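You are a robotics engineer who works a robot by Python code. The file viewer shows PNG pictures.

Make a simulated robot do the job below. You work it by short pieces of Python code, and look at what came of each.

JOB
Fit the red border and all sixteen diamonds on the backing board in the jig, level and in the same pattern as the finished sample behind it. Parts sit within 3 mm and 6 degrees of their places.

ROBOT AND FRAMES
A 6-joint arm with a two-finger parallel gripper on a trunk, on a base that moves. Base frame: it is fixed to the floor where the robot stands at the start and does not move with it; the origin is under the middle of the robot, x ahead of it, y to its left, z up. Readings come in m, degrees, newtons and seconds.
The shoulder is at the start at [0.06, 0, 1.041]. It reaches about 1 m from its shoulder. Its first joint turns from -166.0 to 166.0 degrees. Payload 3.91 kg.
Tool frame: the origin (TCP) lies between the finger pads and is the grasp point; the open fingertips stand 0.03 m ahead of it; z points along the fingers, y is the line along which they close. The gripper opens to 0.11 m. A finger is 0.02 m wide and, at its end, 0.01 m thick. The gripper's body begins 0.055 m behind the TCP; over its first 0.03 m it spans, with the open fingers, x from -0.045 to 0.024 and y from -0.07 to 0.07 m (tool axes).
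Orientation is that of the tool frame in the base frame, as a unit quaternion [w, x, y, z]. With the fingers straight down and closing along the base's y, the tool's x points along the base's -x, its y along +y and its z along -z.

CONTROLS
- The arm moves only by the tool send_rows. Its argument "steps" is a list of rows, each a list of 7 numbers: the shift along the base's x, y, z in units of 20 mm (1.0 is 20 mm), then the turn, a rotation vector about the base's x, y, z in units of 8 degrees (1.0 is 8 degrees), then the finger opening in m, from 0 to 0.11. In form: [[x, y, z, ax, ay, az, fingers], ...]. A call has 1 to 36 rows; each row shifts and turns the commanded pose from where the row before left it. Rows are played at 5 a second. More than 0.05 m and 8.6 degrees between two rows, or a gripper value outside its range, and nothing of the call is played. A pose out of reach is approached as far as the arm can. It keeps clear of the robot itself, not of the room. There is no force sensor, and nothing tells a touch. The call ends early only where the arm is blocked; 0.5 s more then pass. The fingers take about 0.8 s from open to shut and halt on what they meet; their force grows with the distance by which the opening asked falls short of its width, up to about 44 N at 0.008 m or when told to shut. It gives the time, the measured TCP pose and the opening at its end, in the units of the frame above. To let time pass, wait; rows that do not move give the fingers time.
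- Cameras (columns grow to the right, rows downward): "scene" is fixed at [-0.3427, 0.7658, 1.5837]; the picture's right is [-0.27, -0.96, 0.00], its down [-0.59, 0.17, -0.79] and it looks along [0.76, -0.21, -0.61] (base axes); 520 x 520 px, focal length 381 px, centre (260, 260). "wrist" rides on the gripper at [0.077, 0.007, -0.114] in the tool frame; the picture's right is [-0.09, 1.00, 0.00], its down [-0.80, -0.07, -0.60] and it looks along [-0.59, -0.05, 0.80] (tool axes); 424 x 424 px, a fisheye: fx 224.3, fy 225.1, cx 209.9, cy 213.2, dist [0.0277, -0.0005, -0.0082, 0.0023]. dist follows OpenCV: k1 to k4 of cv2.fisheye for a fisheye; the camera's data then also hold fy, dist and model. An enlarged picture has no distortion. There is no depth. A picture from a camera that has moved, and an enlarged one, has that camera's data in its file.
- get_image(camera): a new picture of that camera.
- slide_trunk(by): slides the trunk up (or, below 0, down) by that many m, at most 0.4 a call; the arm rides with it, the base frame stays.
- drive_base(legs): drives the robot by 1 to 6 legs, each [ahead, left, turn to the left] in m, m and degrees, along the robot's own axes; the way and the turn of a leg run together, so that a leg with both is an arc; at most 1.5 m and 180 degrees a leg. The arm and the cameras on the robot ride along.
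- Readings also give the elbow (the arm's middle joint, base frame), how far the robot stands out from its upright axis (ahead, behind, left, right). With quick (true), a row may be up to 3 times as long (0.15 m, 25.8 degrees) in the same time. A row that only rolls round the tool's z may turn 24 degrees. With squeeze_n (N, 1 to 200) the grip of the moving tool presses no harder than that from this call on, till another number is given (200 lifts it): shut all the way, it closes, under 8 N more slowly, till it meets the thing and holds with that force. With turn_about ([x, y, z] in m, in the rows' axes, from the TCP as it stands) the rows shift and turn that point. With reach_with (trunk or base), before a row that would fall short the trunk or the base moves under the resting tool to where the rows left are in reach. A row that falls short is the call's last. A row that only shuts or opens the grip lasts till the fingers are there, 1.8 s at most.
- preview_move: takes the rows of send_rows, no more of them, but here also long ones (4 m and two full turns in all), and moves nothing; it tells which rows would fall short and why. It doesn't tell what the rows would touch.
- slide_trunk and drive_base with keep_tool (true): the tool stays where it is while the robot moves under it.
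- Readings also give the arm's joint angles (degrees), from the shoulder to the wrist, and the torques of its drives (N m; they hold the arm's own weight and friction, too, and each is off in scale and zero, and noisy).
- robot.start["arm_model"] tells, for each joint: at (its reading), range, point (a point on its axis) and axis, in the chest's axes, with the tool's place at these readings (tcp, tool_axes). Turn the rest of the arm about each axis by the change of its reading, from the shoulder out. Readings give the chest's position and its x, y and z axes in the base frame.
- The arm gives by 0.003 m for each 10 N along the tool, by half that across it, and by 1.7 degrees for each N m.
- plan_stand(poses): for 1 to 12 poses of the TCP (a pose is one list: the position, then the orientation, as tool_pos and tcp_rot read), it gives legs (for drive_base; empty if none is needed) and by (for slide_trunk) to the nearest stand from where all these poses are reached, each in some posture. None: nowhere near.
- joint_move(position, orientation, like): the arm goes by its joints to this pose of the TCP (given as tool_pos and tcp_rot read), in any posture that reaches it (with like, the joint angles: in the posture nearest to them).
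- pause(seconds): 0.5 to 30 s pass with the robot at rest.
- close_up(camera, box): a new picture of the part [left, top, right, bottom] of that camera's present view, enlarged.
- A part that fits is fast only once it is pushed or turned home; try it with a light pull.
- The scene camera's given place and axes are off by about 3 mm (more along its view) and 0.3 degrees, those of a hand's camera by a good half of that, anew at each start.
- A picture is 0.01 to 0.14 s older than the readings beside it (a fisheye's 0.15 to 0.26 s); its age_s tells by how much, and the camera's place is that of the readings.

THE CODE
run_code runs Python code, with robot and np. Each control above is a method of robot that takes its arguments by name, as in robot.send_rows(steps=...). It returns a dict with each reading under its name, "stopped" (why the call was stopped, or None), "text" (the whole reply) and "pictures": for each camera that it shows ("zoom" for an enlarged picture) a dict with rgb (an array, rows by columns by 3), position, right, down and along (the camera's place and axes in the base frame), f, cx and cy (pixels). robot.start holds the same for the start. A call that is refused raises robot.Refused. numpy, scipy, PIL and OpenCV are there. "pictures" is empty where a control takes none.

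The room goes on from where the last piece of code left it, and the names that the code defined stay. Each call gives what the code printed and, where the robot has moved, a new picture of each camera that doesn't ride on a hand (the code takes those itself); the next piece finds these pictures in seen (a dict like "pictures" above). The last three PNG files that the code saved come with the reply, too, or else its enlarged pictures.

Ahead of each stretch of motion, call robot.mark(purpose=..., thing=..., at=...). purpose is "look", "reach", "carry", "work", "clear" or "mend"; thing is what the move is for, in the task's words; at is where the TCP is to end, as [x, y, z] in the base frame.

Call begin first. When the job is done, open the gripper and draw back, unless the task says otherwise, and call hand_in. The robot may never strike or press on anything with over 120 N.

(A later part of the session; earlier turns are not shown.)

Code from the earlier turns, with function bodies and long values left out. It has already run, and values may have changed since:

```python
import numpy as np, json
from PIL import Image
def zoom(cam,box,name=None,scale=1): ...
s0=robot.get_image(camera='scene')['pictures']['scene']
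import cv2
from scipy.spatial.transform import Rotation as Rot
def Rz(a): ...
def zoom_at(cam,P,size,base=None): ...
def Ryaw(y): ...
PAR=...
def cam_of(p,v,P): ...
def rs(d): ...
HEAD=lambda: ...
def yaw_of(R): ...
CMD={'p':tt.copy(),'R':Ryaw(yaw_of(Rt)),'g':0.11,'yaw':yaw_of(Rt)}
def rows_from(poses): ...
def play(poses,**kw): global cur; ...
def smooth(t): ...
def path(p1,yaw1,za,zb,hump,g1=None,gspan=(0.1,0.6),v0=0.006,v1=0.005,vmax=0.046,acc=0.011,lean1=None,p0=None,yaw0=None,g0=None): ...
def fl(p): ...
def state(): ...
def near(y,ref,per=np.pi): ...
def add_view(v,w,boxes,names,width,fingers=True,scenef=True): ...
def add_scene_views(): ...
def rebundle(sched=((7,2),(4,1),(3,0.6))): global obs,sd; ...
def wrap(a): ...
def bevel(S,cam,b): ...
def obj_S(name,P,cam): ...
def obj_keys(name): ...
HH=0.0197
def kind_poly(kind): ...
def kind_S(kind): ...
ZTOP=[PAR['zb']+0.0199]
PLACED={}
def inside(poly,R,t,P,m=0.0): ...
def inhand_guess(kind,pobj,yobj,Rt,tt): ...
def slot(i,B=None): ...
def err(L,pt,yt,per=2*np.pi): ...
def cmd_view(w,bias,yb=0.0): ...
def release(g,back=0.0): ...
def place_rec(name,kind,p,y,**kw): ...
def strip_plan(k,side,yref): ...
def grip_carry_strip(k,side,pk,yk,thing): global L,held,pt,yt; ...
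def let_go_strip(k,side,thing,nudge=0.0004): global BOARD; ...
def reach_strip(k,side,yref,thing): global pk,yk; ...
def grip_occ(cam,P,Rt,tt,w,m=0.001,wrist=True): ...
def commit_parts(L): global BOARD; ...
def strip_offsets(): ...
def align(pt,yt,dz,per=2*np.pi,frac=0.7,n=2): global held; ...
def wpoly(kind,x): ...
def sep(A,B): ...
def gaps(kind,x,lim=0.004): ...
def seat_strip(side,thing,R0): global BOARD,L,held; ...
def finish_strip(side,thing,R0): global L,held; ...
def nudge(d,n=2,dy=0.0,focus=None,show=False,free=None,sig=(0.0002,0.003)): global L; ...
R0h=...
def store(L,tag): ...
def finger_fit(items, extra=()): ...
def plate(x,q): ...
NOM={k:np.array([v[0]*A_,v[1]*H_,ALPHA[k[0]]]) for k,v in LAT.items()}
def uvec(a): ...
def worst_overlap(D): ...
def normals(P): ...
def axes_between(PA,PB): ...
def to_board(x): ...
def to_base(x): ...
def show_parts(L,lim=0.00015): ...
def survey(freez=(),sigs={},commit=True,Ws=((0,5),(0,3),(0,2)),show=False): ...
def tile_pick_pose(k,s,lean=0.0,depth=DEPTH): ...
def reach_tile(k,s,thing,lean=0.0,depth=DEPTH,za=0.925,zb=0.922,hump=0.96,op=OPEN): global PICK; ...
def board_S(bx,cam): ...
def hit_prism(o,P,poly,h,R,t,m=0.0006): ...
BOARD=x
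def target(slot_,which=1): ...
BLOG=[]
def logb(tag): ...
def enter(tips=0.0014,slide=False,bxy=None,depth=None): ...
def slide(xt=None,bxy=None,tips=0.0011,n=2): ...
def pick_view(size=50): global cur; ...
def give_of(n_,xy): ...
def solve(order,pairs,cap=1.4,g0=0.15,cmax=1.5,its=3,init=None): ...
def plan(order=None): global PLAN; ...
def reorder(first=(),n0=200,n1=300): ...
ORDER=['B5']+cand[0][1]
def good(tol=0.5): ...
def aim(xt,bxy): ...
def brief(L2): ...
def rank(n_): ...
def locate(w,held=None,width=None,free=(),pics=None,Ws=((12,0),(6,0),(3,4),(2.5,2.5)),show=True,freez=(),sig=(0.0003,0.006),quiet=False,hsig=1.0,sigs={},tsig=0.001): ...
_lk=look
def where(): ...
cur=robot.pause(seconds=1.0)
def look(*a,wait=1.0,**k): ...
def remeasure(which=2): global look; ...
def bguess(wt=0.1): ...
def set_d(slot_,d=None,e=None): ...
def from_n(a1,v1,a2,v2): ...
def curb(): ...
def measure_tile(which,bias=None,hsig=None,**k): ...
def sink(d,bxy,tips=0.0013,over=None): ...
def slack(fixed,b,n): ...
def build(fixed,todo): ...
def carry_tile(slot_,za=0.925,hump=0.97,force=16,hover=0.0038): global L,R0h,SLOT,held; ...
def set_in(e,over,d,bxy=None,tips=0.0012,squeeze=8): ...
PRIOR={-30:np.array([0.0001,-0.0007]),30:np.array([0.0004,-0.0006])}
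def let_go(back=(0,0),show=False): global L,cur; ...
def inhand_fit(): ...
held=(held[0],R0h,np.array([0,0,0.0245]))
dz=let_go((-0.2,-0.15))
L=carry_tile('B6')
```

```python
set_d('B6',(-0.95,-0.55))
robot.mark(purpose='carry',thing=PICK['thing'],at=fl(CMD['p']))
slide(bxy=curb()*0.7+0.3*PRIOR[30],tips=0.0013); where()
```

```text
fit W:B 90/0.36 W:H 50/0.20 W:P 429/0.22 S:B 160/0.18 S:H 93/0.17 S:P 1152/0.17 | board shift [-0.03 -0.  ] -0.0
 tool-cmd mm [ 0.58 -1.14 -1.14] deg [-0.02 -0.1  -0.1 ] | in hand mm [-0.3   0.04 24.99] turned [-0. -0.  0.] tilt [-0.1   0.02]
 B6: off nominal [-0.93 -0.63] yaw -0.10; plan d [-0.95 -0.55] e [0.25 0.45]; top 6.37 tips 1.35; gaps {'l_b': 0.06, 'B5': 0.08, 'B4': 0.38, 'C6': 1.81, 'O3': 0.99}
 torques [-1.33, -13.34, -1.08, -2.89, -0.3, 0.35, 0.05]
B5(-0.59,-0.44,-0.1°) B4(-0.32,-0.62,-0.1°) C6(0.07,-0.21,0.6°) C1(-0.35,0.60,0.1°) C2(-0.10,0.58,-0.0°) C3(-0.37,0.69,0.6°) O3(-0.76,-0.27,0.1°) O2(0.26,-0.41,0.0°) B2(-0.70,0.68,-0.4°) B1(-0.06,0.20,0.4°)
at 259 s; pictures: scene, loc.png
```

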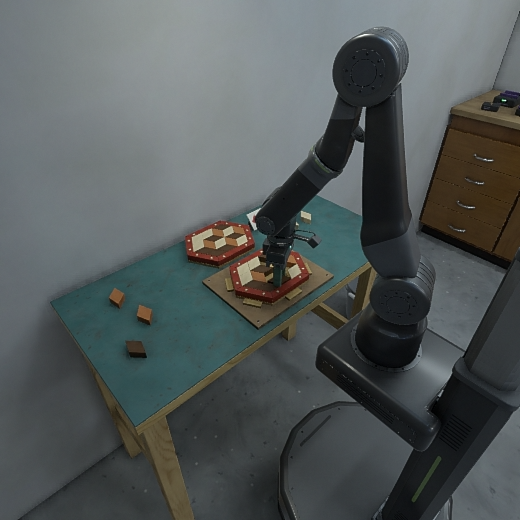

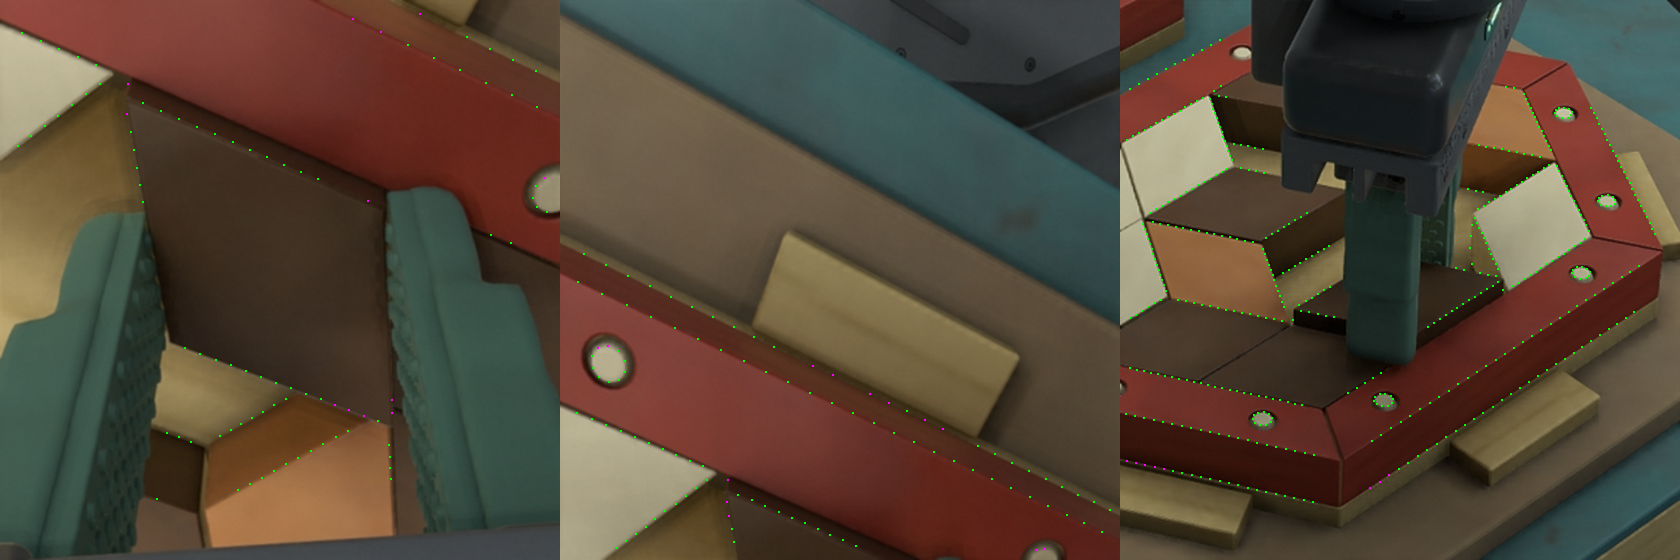

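```python
dz=let_go(back=(0,0)); where()
plan(['O1','C4','B3','O4','C5']); plan(['C4','B3','O1','O4','C5'])
out=reorder(n0=60,n1=80)
```

```text
fit W:B 83/0.35 W:P 477/0.25 S:B 160/0.19 S:P 1241/0.18 | board shift [-0.01 -0.01] -0.0
 tool-cmd mm [ 0.56 -1.58 -1.4 ] deg [-0.07 -0.05 -0.1 ]
 moved: B6(0.14,-0.24,0.33°,z-0.13)
 B6 lies at [-0.66 -0.61] yaw 0.23 dz -0.13±0.25 {'l_b': 0.2, 'B5': 0.17, 'B4': 0.53, 'C6': 1.39, 'O3': 1.16}
B5(-0.59,-0.44,-0.1°) B4(-0.32,-0.62,-0.1°) C6(0.07,-0.21,0.6°) C1(-0.35,0.61,0.1°) C2(-0.11,0.59,-0.0°) C3(-0.38,0.71,0.6°) O3(-0.78,-0.25,0.1°) O2(0.25,-0.41,0.1°) B2(-0.71,0.69,-0.4°) B1(-0.05,0.18,0.4°) B6(-0.66,-0.61,0.2°)
 plan (1.6, 0.2) O1:0.50 C4:1.20 B3:0.58 O4:0.98 C5:0.91 | next O1 d [-1.13  0.3 ] e [ 1.43 -2.84]
 plan (1.6, 0.2) C4:1.23 B3:0.59 O1:0.48 O4:0.98 C5:0.91 | next C4 d [0.1  0.36] e [-0.85 -0.68]
-1.518 C4:1.23 O4:1.07 O1:0.48 B3:0.59 C5:0.91
-1.519 C4:1.23 O4:1.07 O1:0.48 C5:0.91 B3:0.59
-1.519 C4:1.23 O4:1.07 O1:0.48 C5:0.91 B3:0.59
at 260 s; pictures: scene, 1113_zoom.png, 1114_zoom.png, 1115_zoom.png
```

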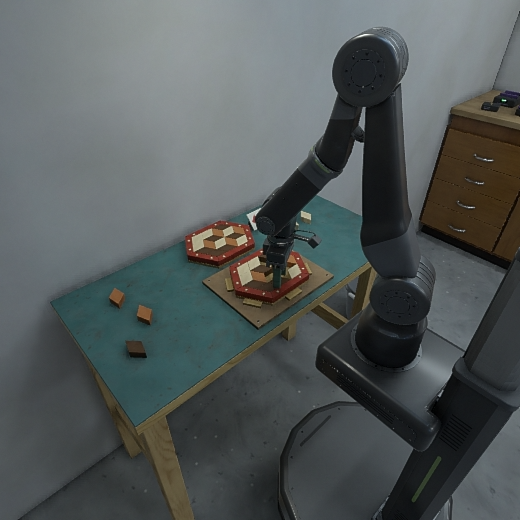

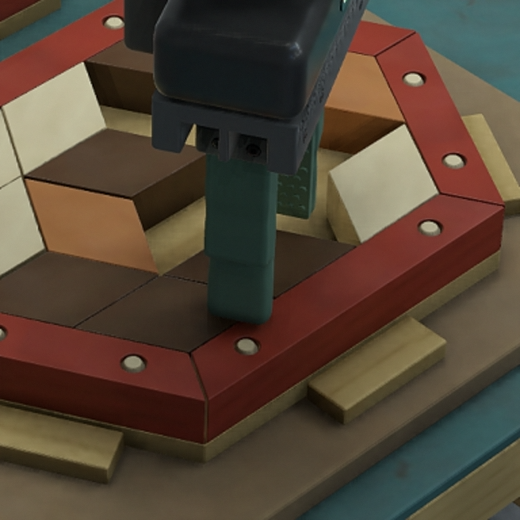

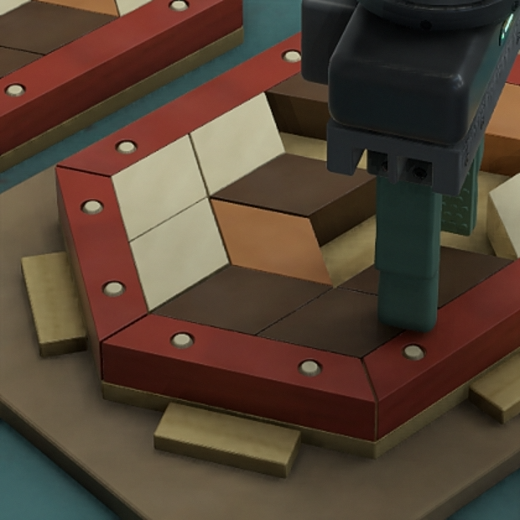

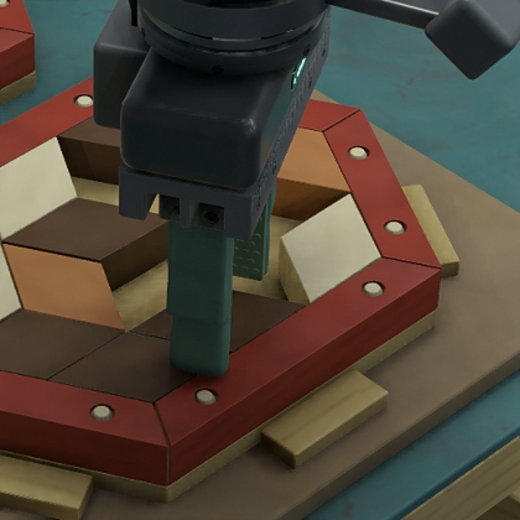

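```python
from PIL import ImageDraw
def planview(extra={},fn='pv.png',sc=4.6):
    im=Image.new('RGB',(1150,900),(200,180,130)); dr=ImageDraw.Draw(im)
    T=lambda P:[(575+p[0]*1000*sc,450-p[1]*1000*sc) for p in P]
    col={'C':(230,225,200),'B':(90,65,50),'O':(210,140,80)}
    for n_,d in PLACED.items():
        x=to_board(d['x']); P=wpoly(d['kind'],x); dr.polygon(T(P),fill=col.get(n_[0],(170,50,45)) if d['kind']=='d' else (170,50,45),outline=(0,0,0)); dr.text(T([x[:2]])[0],n_,fill=(0,0,255))
    for n_ in NOM:
        if n_ not in PLACED:
            x=NOM[n_]+np.r_[np.array(extra.get(n_,(0,0)))/1000,0]; dr.polygon(T(wpoly('d',x)),outline=(0,0,255)); dr.text(T([x[:2]])[0],n_,fill=(0,0,0))
    im.save(fn)
planview()
print(PAR['a'],PAR['h'],wpoly('d',np.zeros(3))*1000)
for k in PLACED:
    if k in NOM:
        g=gaps('d',PLACED[k]['x'],0.003); g.pop(k); print(k,g)
for k in NOM:
    if k not in PLACED: print('nominal',k,gaps('d',to_base(NOM[k]),0.003))
```

```text
0.039484163046550114 0.01942190057320652 [[ 34.19428825   0.        ]
 [  0.          19.74208152]
 [-34.19428825   0.        ]
 [  0.         -19.74208152]]
B5 {'l_b': 0.37, 's_c': 0.22, 'B4': 0.24, 'O3': 0.88, 'B6': 0.17}
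B4 {'s_a': 1.06, 's_c': 0.34, 'B5': 0.24, 'C3': 1.42, 'O3': 0.21, 'B6': 0.53}
C6 {'l_b': 0.29, 's_b': 0.4, 'O2': 0.76, 'B6': 1.39}
C1 {'l_a': 0.35, 's_a': -0.06, 'C2': 0.64, 'C3': 0.05, 'O3': 1.54, 'B2': 0.3}
C2 {'l_a': 0.32, 'C1': 0.64, 'C3': 1.06, 'O3': 1.71, 'B2': 0.16, 'B1': 0.92}
C3 {'s_a': -0.24, 's_c': 1.51, 'B4': 1.42, 'C1': 0.05, 'C2': 1.06, 'O3': 0.49, 'B2': 0.71}
O3 {'B5': 0.88, 'B4': 0.21, 'C1': 1.54, 'C2': 1.71, 'C3': 0.49, 'B2': 0.9, 'B6': 1.16}
O2 {'s_b': 0.17, 's_d': 0.16, 'C6': 0.76, 'B1': 1.46}
B2 {'C1': 0.3, 'C2': 0.16, 'C3': 0.71, 'O3': 0.9}
B1 {'l_a': 0.55, 's_d': 0.03, 'C2': 0.92, 'O2': 1.46}
B6 {'l_b': 0.2, 'B5': 0.17, 'B4': 0.53, 'C6': 1.39, 'O3': 1.16}
nominal C4 {'s_d': 0.5, 'O2': 0.83, 'B2': 1.63, 'B1': 0.56}
nominal C5 {'B5': 1.39, 'B4': 1.29, 'O3': 0.95, 'B2': 0.95, 'B6': 1.02}
nominal B3 {'s_b': 0.85, 'C6': 0.36, 'O2': 0.45, 'B2': 0.95}
nominal O1 {'l_a': 1.12, 'C2': 0.83, 'B2': 0.66, 'B1': 0.29}
nominal O4 {'l_b': 1.01, 'C6': 0.52, 'B2': 1.63, 'B6': 1.2}
at 260 s; pictures: pv.png
```

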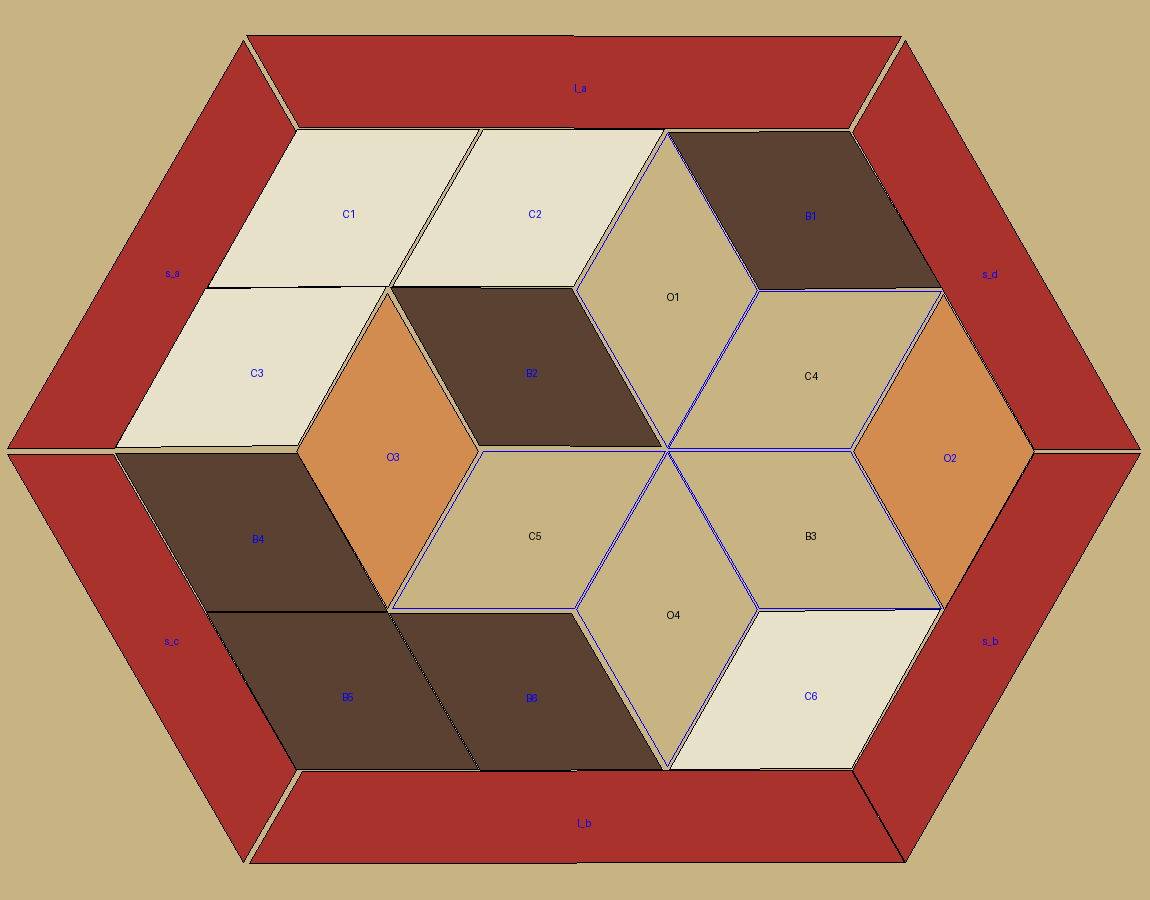

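```python
for b in BLOG: print(b)
print({k:(round(PAR[k+'.x'],4),round(PAR[k+'.y'],4),round(np.degrees(PAR[k+'.a']),1)) for k in ['o_a','o_b','b_a','c_e','c_f']})
```

```text
('arrive', 'B5', 30, array([-0.13, -0.99, -1.45]))
('enter', 'B5', 30, array([ 0.56, -0.3 , -1.15]))
('nudge', 'B5', 30, array([ 0.56, -0.5 , -1.34]))
('arrive', 'B4', 30, array([ 0.05,  0.21, -1.87]))
('slide', 'B4', 30, array([ 0.65, -0.15, -1.7 ]))
('arrive', 'C6', -30, array([ 0.23,  0.17, -2.38]))
('slide', 'C6', -30, array([-0.16,  0.59, -1.52]))
('nudge', 'C6', -30, array([-0.14,  0.23, -2.3 ]))
('arrive', 'C1', -30, array([-0.14, -0.3 , -2.18]))
('slide', 'C1', -30, array([-0.03, -0.96, -2.17]))
('nudge', 'C1', -30, array([-0.37, -0.15, -1.96]))
('arrive', 'C2', -30, array([ 0.23, -0.59, -2.64]))
('slide', 'C2', -30, array([ 0.28, -1.  , -2.18]))
('nudge', 'C2', -30, array([ 0.01, -0.94, -1.81]))
('arrive', 'C3', -30, array([ 0.16, -0.64, -2.53]))
('enter', 'C3', -30, array([ 0.3 , -0.86, -1.59]))
('sink', 'C3', -30, array([ 0.52, -0.68, -1.88]))
('arrive', 'O3', -30, array([ 0.54, -1.21, -1.3 ]))
('set', 'O3', -30, array([ 0.13, -1.21, -1.91]))
('nudge', 'O3', -30, array([-0.11, -1.27, -2.36]))
('arrive', 'O2', -30, array([-0.64, -1.15, -1.38]))
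('set', 'O2', -30, array([ 0.34, -1.2 , -2.4 ]))
('arrive', 'B2', 30, array([ 1.08, -0.85, -1.96]))
('set', 'B2', 30, array([ 0.21, -0.72, -1.45]))
('nudge', 'B2', 30, array([ 0.35, -0.52, -1.53]))
('arrive', 'B1', 30, array([ 1.1 , -0.39, -1.23]))
('set', 'B1', 30, array([ 1.04, -0.5 , -1.37]))
('arrive', 'B6', 30, array([ 0.58, -0.75, -0.93]))
('set', 'B6', 30, array([ 0.68, -1.26, -1.23]))
('nudge', 'B6', 30, array([ 0.58, -1.14, -1.14]))
{'o_a': (np.float64(0.4905), np.float64(0.9347), np.float64(-171.7)), 'o_b': (np.float64(0.4053), np.float64(0.8651), np.float64(-161.1)), 'b_a': (np.float64(0.2982), np.float64(0.8903), np.float64(-137.8)), 'c_e': (np.float64(0.7146), np.float64(0.3561), np.float64(-147.5)), 'c_f': (np.float64(0.7396), np.float64(0.2904), np.float64(-170.6))}
at 260 s; pictures: none, as the robot has not moved
```

```python
WT=2*0.0342*0.5   # width across parallel faces
def tile_pose(off,n,th,zlow,yaw_near):
    x=to_base(NOM[SLOT]+np.r_[np.array(off,float)/1000,0]); nb=Rz(BOARD[2])@np.r_[n,0]; k=np.cross([0,0,1.],nb); Rt_=Rot.from_rotvec(k*np.radians(th)).as_matrix()
    piv=np.r_[x[:2]+nb[:2]*WT/2,ZTOP[0]+zlow/1000]
    return Rt_@Rz(near(x[2],yaw_near)),piv+Rt_@(-nb*WT/2+[0,0,HH])
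def cmd_for(pose,ih,b,Rerr=np.eye(3)):
    Rt=pose[0]@ih[1].T; return pose[1]-Rt@ih[2]-b,Rerr.T@Rt
def edges():
    R,t=L['held']; P=np.c_[wpoly('d',np.zeros(3)),np.full(4,-HH)]@R.T+t; z=(P[:,2]-ZTOP[0])*1000
    Pb=np.array([to_board(np.r_[p[:2],0])[:2] for p in P]); off=(Pb.mean(0)-NOM[SLOT][:2])*1000
    g={n_:round(float(sep(P[:,:2],wpoly(d['kind'],d['x']))*1000),2) for n_,d in PLACED.items()}
    print(' bottom face: off',off.round(2),'corner heights',z.round(1),'gaps',{k:v for k,v in g.items() if v<4}); return off,z
def carry_dip(slot_,off,n,th,za=0.925,hump=0.97,force=16,hover=3.6):
    global held,L,R0h,SLOT
    k=PICK['k']; SLOT=slot_
    play([(CMD['p'],CMD['R'],0.0)],squeeze_n=force); print(' grip',cur['grip_width'],end=''); assert 0.031<cur['grip_width']<0.036
    held=inhand_guess('d',PICK['c'],PAR[k+'.a'],PICK['Rk'],PICK['pk']); R0h=held[1]; g=inhand_fit()
    if np.linalg.norm(g-held[2])<0.003: held=('d',R0h,g)
    e=to_base(NOM[slot_]); y1=near(PICK['yk']+e[2]-PAR[k+'.a'],HEAD()); yt=PAR[k+'.a']+y1-PICK['yk']
    b=np.r_[PRIOR[30 if y1>HEAD() else -30],-0.0018]; p1,R1=cmd_for(tile_pose(off,n,th,hover,yt),held,b)
    tr=path(p1,y1,za,p1[2]+0.006,hump,lean1=Rot.from_matrix(Ryaw(y1).T@R1).as_rotvec()); pv=robot.preview_move(steps=rows_from(tr))['text']; assert 'every row' in pv,pv
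    robot.mark(purpose='carry',thing=PICK['thing'],at=fl(p1-[0,0,0.016])); play(tr)
    print(' over',slot_,'phi',np.degrees(y1-HEAD()).round(1),len(tr),'rows'); measure_tile(2,bias=b,hsig=0.5); logb('arrive'); edges(); return L
def dip_rows(keys,n,b):
    Rerr=Rz(wrap(yaw_of(L['tool'][0])-yaw_of(CMD['R']))*0.8); ih=L['inhand']; yt=L['hx'][2]
    return [cmd_for(tile_pose(off,n,th,z,yt),ih,b,Rerr)+(CMD['g'],) for off,th,z in keys]
def dip(keys,n,b,which=1,**kw):
    tr=dip_rows(keys,n,b); robot.mark(purpose='carry',thing=PICK['thing'],at=fl(tr[-1][0])); play(tr,**kw)
    measure_tile(which,bias=b); logb('dip'); edges(); print(' torques',cur['joint torques'],'grip',cur['grip_width'])
def bfull(wt=0.6): return np.r_[bguess(wt),(L['tool'][1]-CMD['p'])[2]*0.7-0.0017*0.3]
q=cam_of(s0,'S',PAR)
def back(u,v,z):
    d=q['along']+q['right']*(u-q['cx'])/q['f']+q['down']*(v-q['cy'])/q['f']; return q['position']+d*(z-q['position'][2])/d[2]
for uv in[(50,301),(323,198),(117,297),(145,313)]: print(uv,(to_board(np.r_[back(*uv,0.849)[:2],0])[:2]).round(3))
for k in ['o_a','o_b','b_a','c_e','c_f']: print(k,to_board(np.r_[PAR[k+'.x'],PAR[k+'.y'],0])[:2].round(3))
print({v.get('src'):to_board(np.r_[PAR[v['src']+'.x'],PAR[v['src']+'.y'],0])[:2].round(3).tolist() for v in PLACED.values() if v.get('src')})
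```

```text
(50, 301) [-0.498  0.343]
(323, 198) [0.498 0.214]
(117, 297) [-0.356  0.235]
(145, 313) [-0.329  0.127]
o_a [-0.361  0.218]
o_b [-0.337  0.111]
b_a [-0.408  0.026]
c_e [0.257 0.158]
c_f [0.327 0.151]
{'b_b': [-0.266, -0.096], 'b_e': [-0.25, 0.292], 'c_d': [0.233, -0.026], 'c_c': [-0.176, 0.012], 'c_b': [-0.451, 0.156], 'c_a': [-0.398, -0.066], 'o_c': [0.392, 0.286], 'o_d': [0.454, 0.193], 'b_f': [0.441, 0.102], 'b_d': [-0.199, 0.219], 'b_c': [-0.208, 0.12]}
at 260 s; pictures: none, as the robot has not moved
```

```python
reach_tile('o_a',-1,'orange diamond',depth=0.006)
survey(sigs={'B6':(0.0003,0.006)}); where(); plan(); pick_view()
```

```text
reached o_a phi 11.8 15 rows
 survey: board shift [ 0.04 -0.03 -0.04]
B5(-0.59,-0.44,-0.1°) B4(-0.32,-0.62,-0.1°) C6(0.05,-0.19,0.6°) C1(-0.35,0.60,0.1°) C2(-0.15,0.59,0.0°) C3(-0.37,0.68,0.6°) O3(-0.79,-0.29,0.1°) O2(0.27,-0.43,0.0°) B2(-0.70,0.61,-0.4°) B1(-0.04,0.23,0.4°) B6(-0.72,-0.65,0.2°)
 plan (1.6, 0.2) O1:0.53 C4:1.23 B3:0.67 O4:1.03 C5:0.95 | next O1 d [-1.13  0.3 ] e [ 1.43 -2.83]
 read-cmd [-1.5 -0.5 -0.2] [-0.81, -29.66, -1.05, -7.43, -0.86, 0.17, 0.0]
at 264 s; pictures: scene, m.png
```

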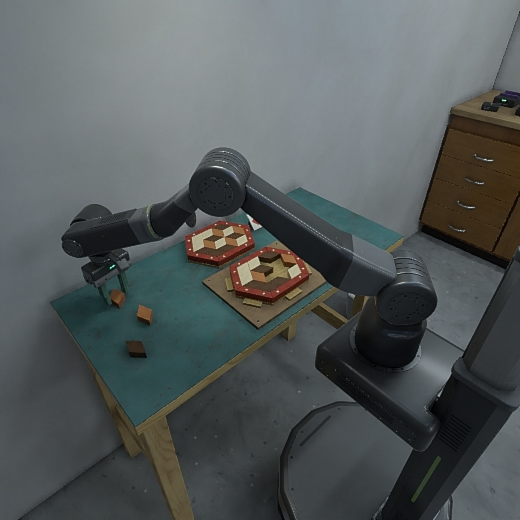

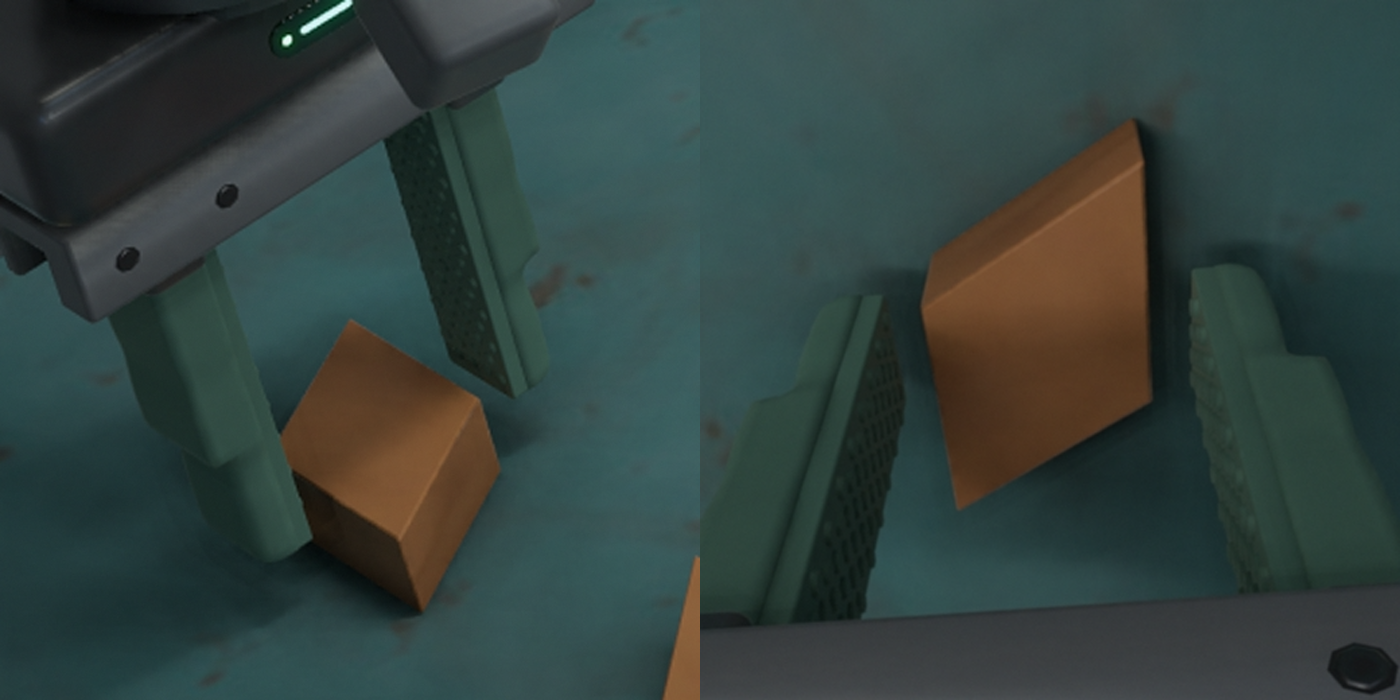

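```python
N30=np.array([np.cos(np.pi/6),0.5]); CH=np.array([0.5,-np.cos(np.pi/6)])
ac=lambda a,c: a*N30+c*CH
L=carry_dip('O1',ac(-1.3,2.2),N30,6.0); where()
```

```text
grip 0.0335 at pick: in hand [ 0.63 23.13] 40 0.19
 over O1 phi 30.1 15 rows
 fit W:H 80/0.55 W:P 835/0.28 W:B 102/0.32 S:B 187/0.20 S:H 150/0.14 S:P 1545/0.18 | board shift [-0.06 -0.  ] -0.02
 tool-cmd mm [ 0.68 -1.34 -0.95] deg [0.02 0.06 0.06] | in hand mm [ 0.24  0.04 23.65] turned [-0. -0.  0.] tilt [ 5.06 -3.31]
 moved: B1(0.14,0.08,0.05°)
 O1: off nominal [ 2.65 -1.89] yaw 0.22; plan d [-1.13  0.3 ] e [ 1.43 -2.83]; top 26.18 tips 19.86; gaps {'l_a': 2.91, 'B2': 2.08, 'B1': -0.84}
 bottom face: off [ 0.86 -2.94] corner heights [8.4 4.8 4.8 8.4] gaps {'C2': 3.02, 'B2': 0.12, 'B1': 1.26}
B5(-0.59,-0.44,-0.1°) B4(-0.32,-0.62,-0.1°) C6(0.04,-0.18,0.6°) C1(-0.38,0.61,0.1°) C2(-0.17,0.59,0.0°) C3(-0.36,0.62,0.7°) O3(-0.81,-0.37,0.1°) O2(0.35,-0.50,-0.1°) B2(-0.70,0.49,-0.4°) B1(-0.05,0.39,0.4°) B6(-0.77,-0.63,0.2°)
at 270 s; pictures: scene, loc.png
```

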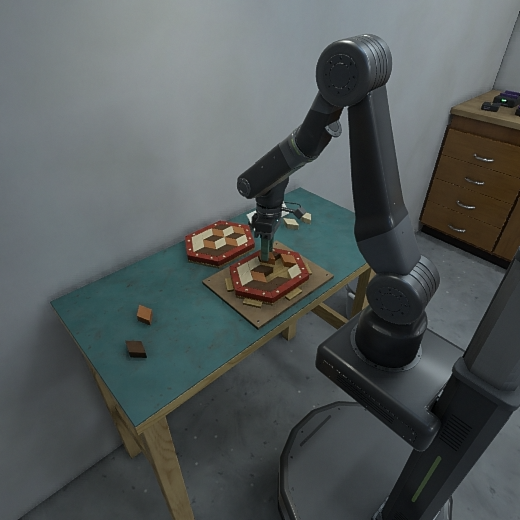

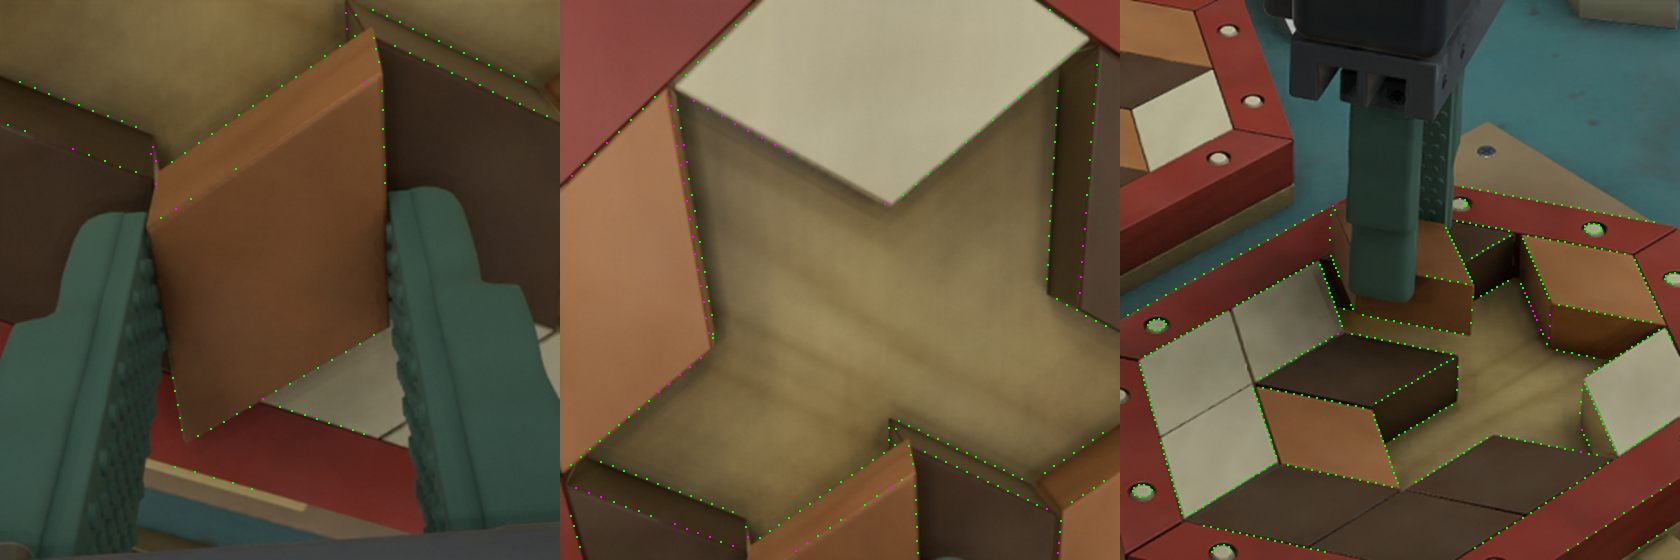

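```python
b=bfull(0.6); print(b*1000)
dip([(ac(-1.1,2.3),6,1.4),(ac(-1.1,2.3),6,-0.9),(ac(-0.7,2.3),6,-1.7),(ac(0.5,2.2),6,-1.9),(ac(0.9,2.1),5.3,-2.6),(ac(0.9,2.0),3.8,-4.6)],N30,b,which=2,squeeze_n=10); where()
```

```text
[ 0.69009038 -1.00574003 -1.1733169 ]
Traceback (most recent call last):
  File "code106", line 2, in <module>
    dip([(ac(-1.1,2.3),6,1.4),(ac(-1.1,2.3),6,-0.9),(ac(-0.7,2.3),6,-1.7),(ac(0.5,2.2),6,-1.9),(ac(0.9,2.1),5.3,-2.6),(ac(0.9,2.0),3.8,-4.6)],N30,b,which=2,squeeze_n=10); where()
    ~~~^^^^^^^^^^^^^^^^^^^^^^^^^^^^^^^^^^^^^^^^^^^^^^^^^^^^^^^^^^^^^^^^^^^^^^^^^^^^^^^^^^^^^^^^^^^^^^^^^^^^^^^^^^^^^^^^^^^^^^^^^^^^^^^^^^^^^^^^^^^^^^^^^^^^^^^^^^^^^^^^^^
  File "code103", line 28, in dip
    tr=dip_rows(keys,n,b); robot.mark(purpose='carry',thing=PICK['thing'],at=fl(tr[-1][0])); play(tr,**kw)
                                                                                             ~~~~^^^^^^^^^
  File "code18", line 17, in play
    cur=robot.send_rows(steps=rows_from(ch),**kw)
Refused: row 1 steps farther than a row can; nothing moved
at 270 s; pictures: scene
```

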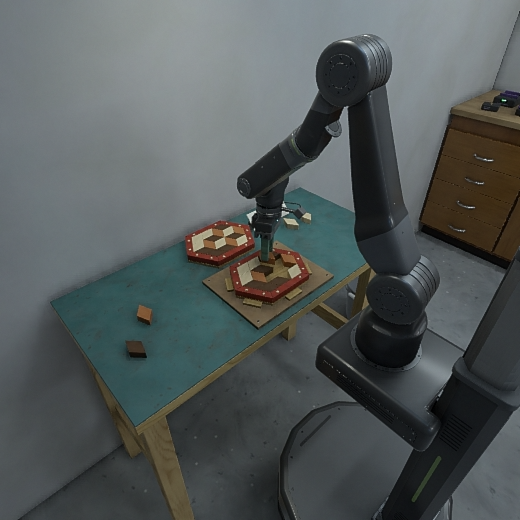

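```python
def dip_rows(keys,n,b):
    Rerr=Rz(wrap(yaw_of(L['tool'][0])-yaw_of(CMD['R']))*0.8); ih=L['inhand']; R=L['held'][0]; yt=np.arctan2(R[1,0],R[0,0])
    tr=[cmd_for(tile_pose(off,n,th,z,yt),ih,b,Rerr)+(CMD['g'],) for off,th,z in keys]
    rw=np.array(rows_from(tr)); assert np.abs(rw[:,:3]).max()<0.3 and np.abs(rw[:,3:6]).max()<0.5,rw
    return tr
keys=[(ac(-1.1,2.3),6,1.4),(ac(-1.1,2.3),6,-0.9),(ac(-0.7,2.3),6,-1.7),(ac(0.5,2.2),6,-1.9),(ac(0.9,2.1),5.3,-2.6),(ac(0.9,2.0),3.8,-4.6)]
print((np.array(rows_from(dip_rows(keys,N30,b)))*[20,20,20,8,8,8,1]).round(2))
dip(keys,N30,b,which=2,squeeze_n=12); where()
```

```text
[[ 0.08  0.39 -3.17 -0.    0.   -0.07  0.  ]
 [ 0.    0.   -2.3   0.    0.    0.    0.  ]
 [ 0.33 -0.22 -0.8   0.    0.    0.    0.  ]
 [ 1.06 -0.58 -0.2   0.    0.    0.    0.  ]
 [-0.07  0.16 -0.86 -0.39 -0.58  0.    0.  ]
 [-0.92  0.73 -2.36 -0.83 -1.25 -0.    0.  ]]
 fit W:H 80/0.72 W:P 789/0.29 W:B 90/0.25 S:B 190/0.20 S:H 99/0.23 S:P 1538/0.20 | board shift [0.01 0.02] -0.0
 tool-cmd mm [ 0.51 -0.54 -0.99] deg [0.05 0.02 0.15] | in hand mm [ 0.23  0.04 23.65] turned [-0. -0.  0.] tilt [ 3.2  -2.13]
 O1: off nominal [ 2.44 -0.58] yaw 0.16; plan d [-1.13  0.3 ] e [ 1.43 -2.83]; top 16.38 tips 10.03; gaps {'l_a': 1.61, 'C2': 3.27, 'B2': 2.6, 'B1': -1.29}
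 bottom face: off [ 1.29 -1.23] corner heights [-2.1 -4.4 -4.4 -2.1] gaps {'l_a': 2.29, 'C2': 2.62, 'B2': 1.33, 'B1': 0.04}
 torques [-1.09, -16.97, -1.04, -4.56, -0.6, 0.24, 0.04] grip 0.0335
B5(-0.59,-0.44,-0.1°) B4(-0.32,-0.62,-0.1°) C6(0.02,-0.20,0.5°) C1(-0.37,0.60,0.1°) C2(-0.25,0.58,0.0°) C3(-0.34,0.60,0.7°) O3(-0.80,-0.41,0.1°) O2(0.38,-0.50,-0.1°) B2(-0.75,0.48,-0.3°) B1(-0.04,0.48,0.4°) B6(-0.75,-0.62,0.2°)
at 273 s; pictures: scene, loc.png
```

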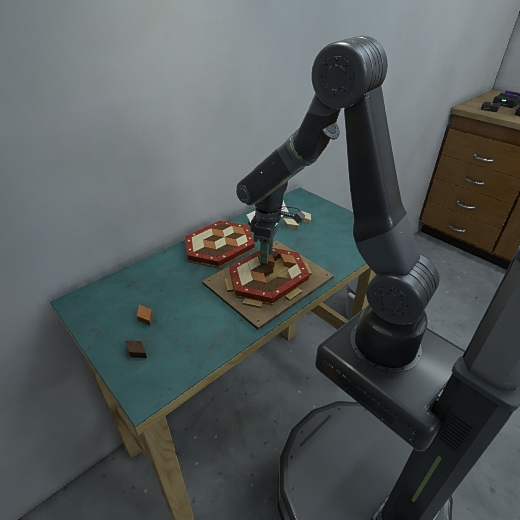

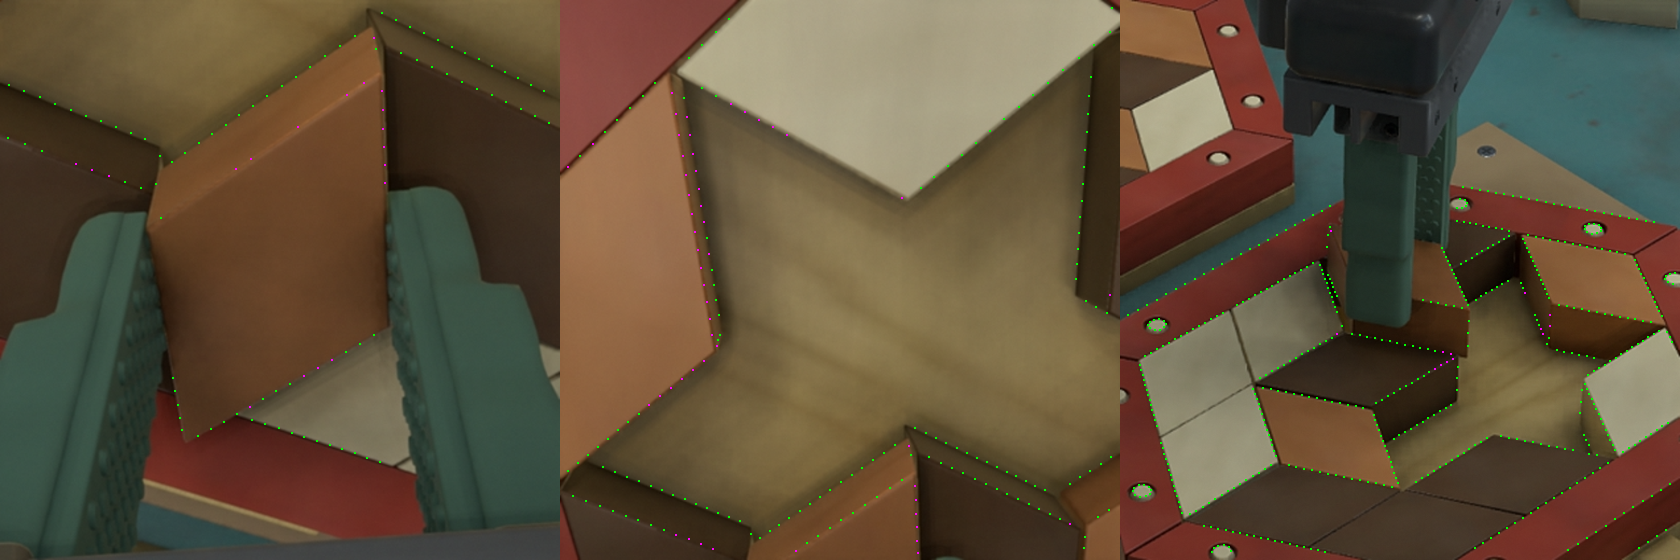

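```python
b=bfull(0.5); b[2]=-0.0012; print(b*1000); set_d('O1',ac(-0.3,-0.95))
dip([(ac(0.4,1.6),2.2,-6.8),(ac(0.0,0.7),0.7,-9.6),(ac(-0.25,-0.5),0,-11.3),(ac(-0.35,-1.4),0,-11.8),(ac(-0.35,-1.4),0,-11.8),(ac(-0.3,-1.05),0,-11.95)],N30,b,squeeze_n=8); where()
```

```text
[ 0.60431602 -0.51920203 -1.2       ]
 fit W:H 82/0.56 W:P 737/0.32 W:B 89/0.39 S:B 203/0.18 S:H 63/0.26 S:P 1475/0.19 | board shift [-0.01  0.01] 0.02
 tool-cmd mm [ 0.33 -1.06 -1.4 ] deg [-0.02  0.07 -0.07] | in hand mm [ 0.26  0.04 23.61] turned [-0. -0.  0.] tilt [0.07 0.02]
 O1: off nominal [-0.39  0.22] yaw -0.21; plan d [-0.73  0.67] e [ 1.43 -2.83]; top 7.58 tips 1.19; gaps {'l_a': 0.87, 'C2': 0.47, 'B2': 0.61, 'B1': 0.53}
 bottom face: off [-0.4  0.2] corner heights [-12.1 -12.1 -12.2 -12.1] gaps {'l_a': 0.9, 'C2': 0.47, 'B2': 0.59, 'B1': 0.55}
 torques [-1.19, -16.84, -1.09, -4.38, -0.59, 0.24, 0.01] grip 0.0336
B5(-0.59,-0.44,-0.1°) B4(-0.32,-0.64,-0.1°) C6(0.04,-0.19,0.5°) C1(-0.35,0.61,0.1°) C2(-0.25,0.60,0.1°) C3(-0.35,0.57,0.8°) O3(-0.80,-0.43,0.1°) O2(0.38,-0.49,-0.1°) B2(-0.75,0.45,-0.4°) B1(-0.04,0.37,0.4°) B6(-0.74,-0.56,0.2°)
at 275 s; pictures: scene, loc.png
```

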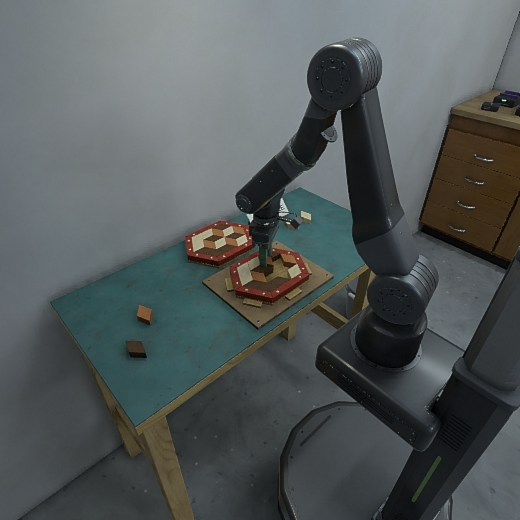

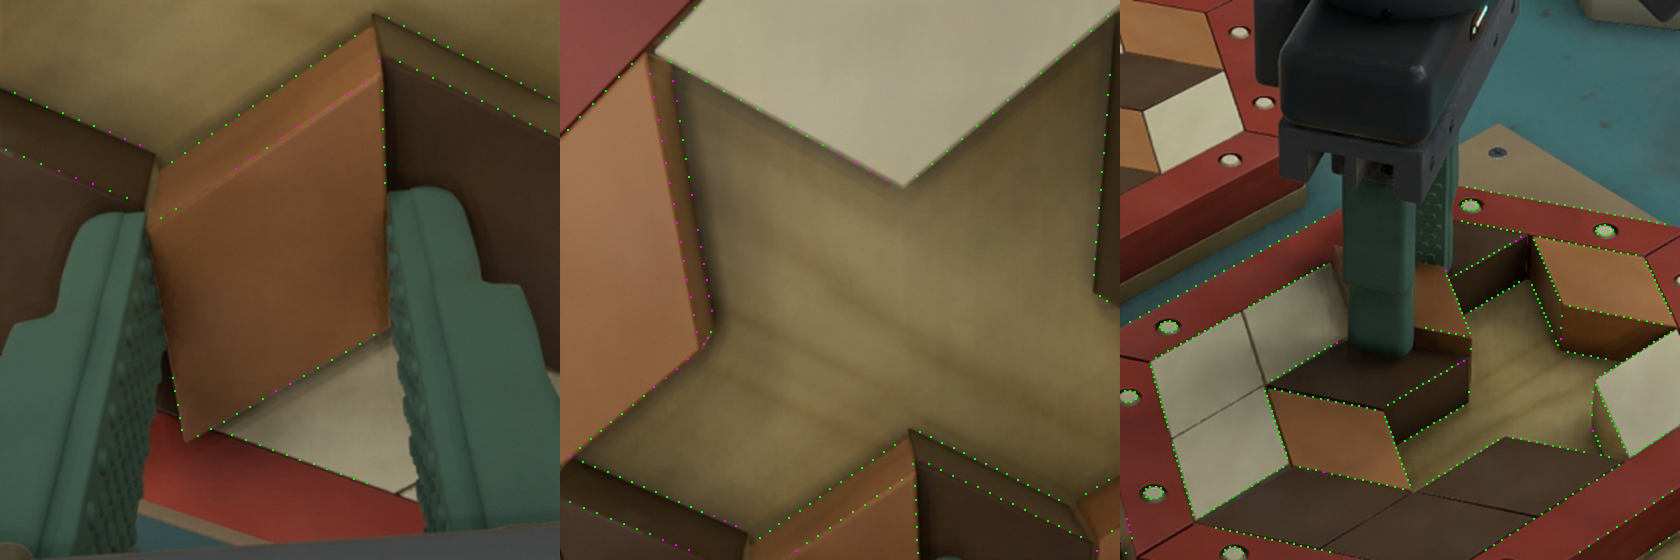

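```python
dz=let_go(); assert abs(dz)<0.0012
ORDER=[k for k in ORDER]
reach_tile('c_e',-1,'cream diamond',depth=0.006)
survey(sigs={'O1':(0.0003,0.006)}); where(); plan(); pick_view()
```

```text
fit W:P 859/0.34 W:B 90/0.35 S:B 217/0.20 S:P 1512/0.20 | board shift [-0.01 -0.01] -0.0
 tool-cmd mm [ 0.86 -0.55 -0.93] deg [ 0.03  0.03 -0.06]
 moved: O1(0.34,-0.54,0.13°,z2.55)
 O1 lies at [0.24 0.28] yaw -0.08 dz 2.55±0.47 {'l_a': 0.83, 'C2': 1.08, 'B2': 1.13, 'B1': 0.04}
Traceback (most recent call last):
  File "code109", line 1, in <module>
    dz=let_go(); assert abs(dz)<0.0012
                        ^^^^^^^^^^^^^^
AssertionError
at 277 s; pictures: scene, 1177_zoom.png, 1178_zoom.png, 1179_zoom.png
```

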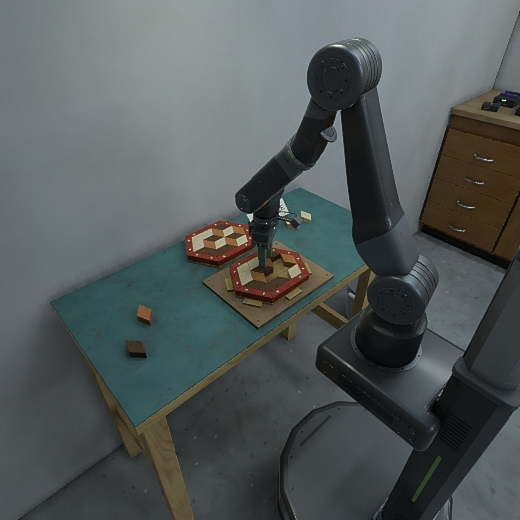

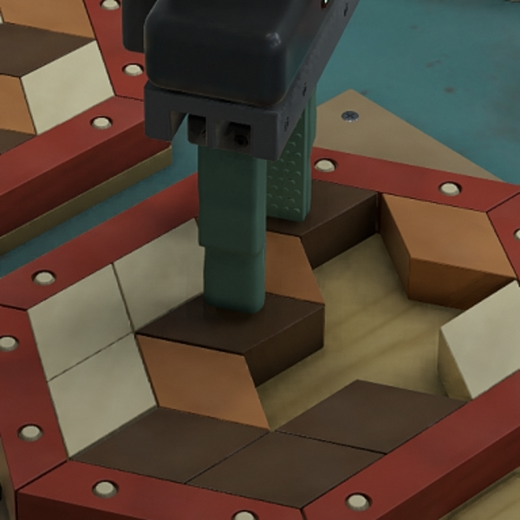

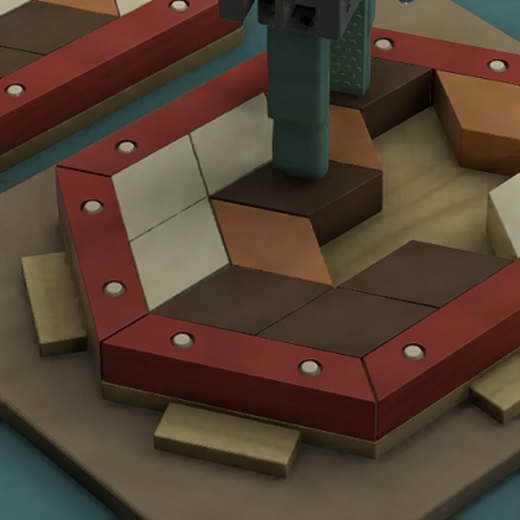

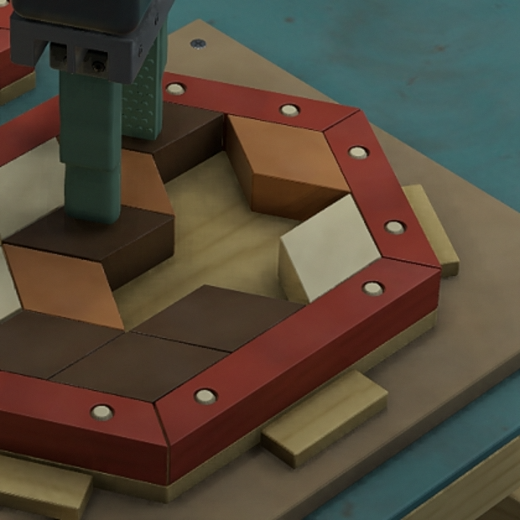

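```python
a_=zoom('wrist',[150,125,270,245]); b_=zoom_at('scene',np.r_[PLACED['O1']['x'][:2],ZTOP[0]],36,base=cam_of(s0,'S',PAR))
Image.fromarray(np.hstack([cv2.resize(np.asarray(p['rgb']).astype(np.uint8),(800,800),interpolation=cv2.INTER_CUBIC) for p in(a_,b_)])).save('m.png')
print(PLACED['O1'])
x_=PLACED['O1']['x']; bb=L['tool'][1]-CMD['p']
L2=_lk(None,np.r_[x_[:2],ZTOP[0]],bias=bb,free=list(PLACED),sigs={'O1':(0.0008,0.015)},freez=['O1'],wait=0,show=True,tsig=0.0005,Ws=((4,3),(3,3),(2.5,2.5))); show_parts(L2); print(L2['pd']['O1']*1000,L2['psd']['O1']*1000)
```

```text
{'kind': 'd', 'x': array([0.49811107, 0.51193015, 0.4638934 ]), 'new': True, 'src': 'o_a'}
 fit W:P 841/0.36 W:B 91/0.36 S:B 217/0.20 S:P 1574/0.19 | board shift [0.   0.01] 0.01
 tool-cmd mm [ 0.89 -0.51 -0.95] deg [-0.01  0.07 -0.06]
 moved: O1(0.28,0.53,-0.31°,z-0.09)
[ 0.28240897  0.53327565 -5.39974381 -0.09018412] [0.15600887 0.13196548 6.0410232  0.2329891 ]
at 277 s; pictures: m.png, loc.png
```

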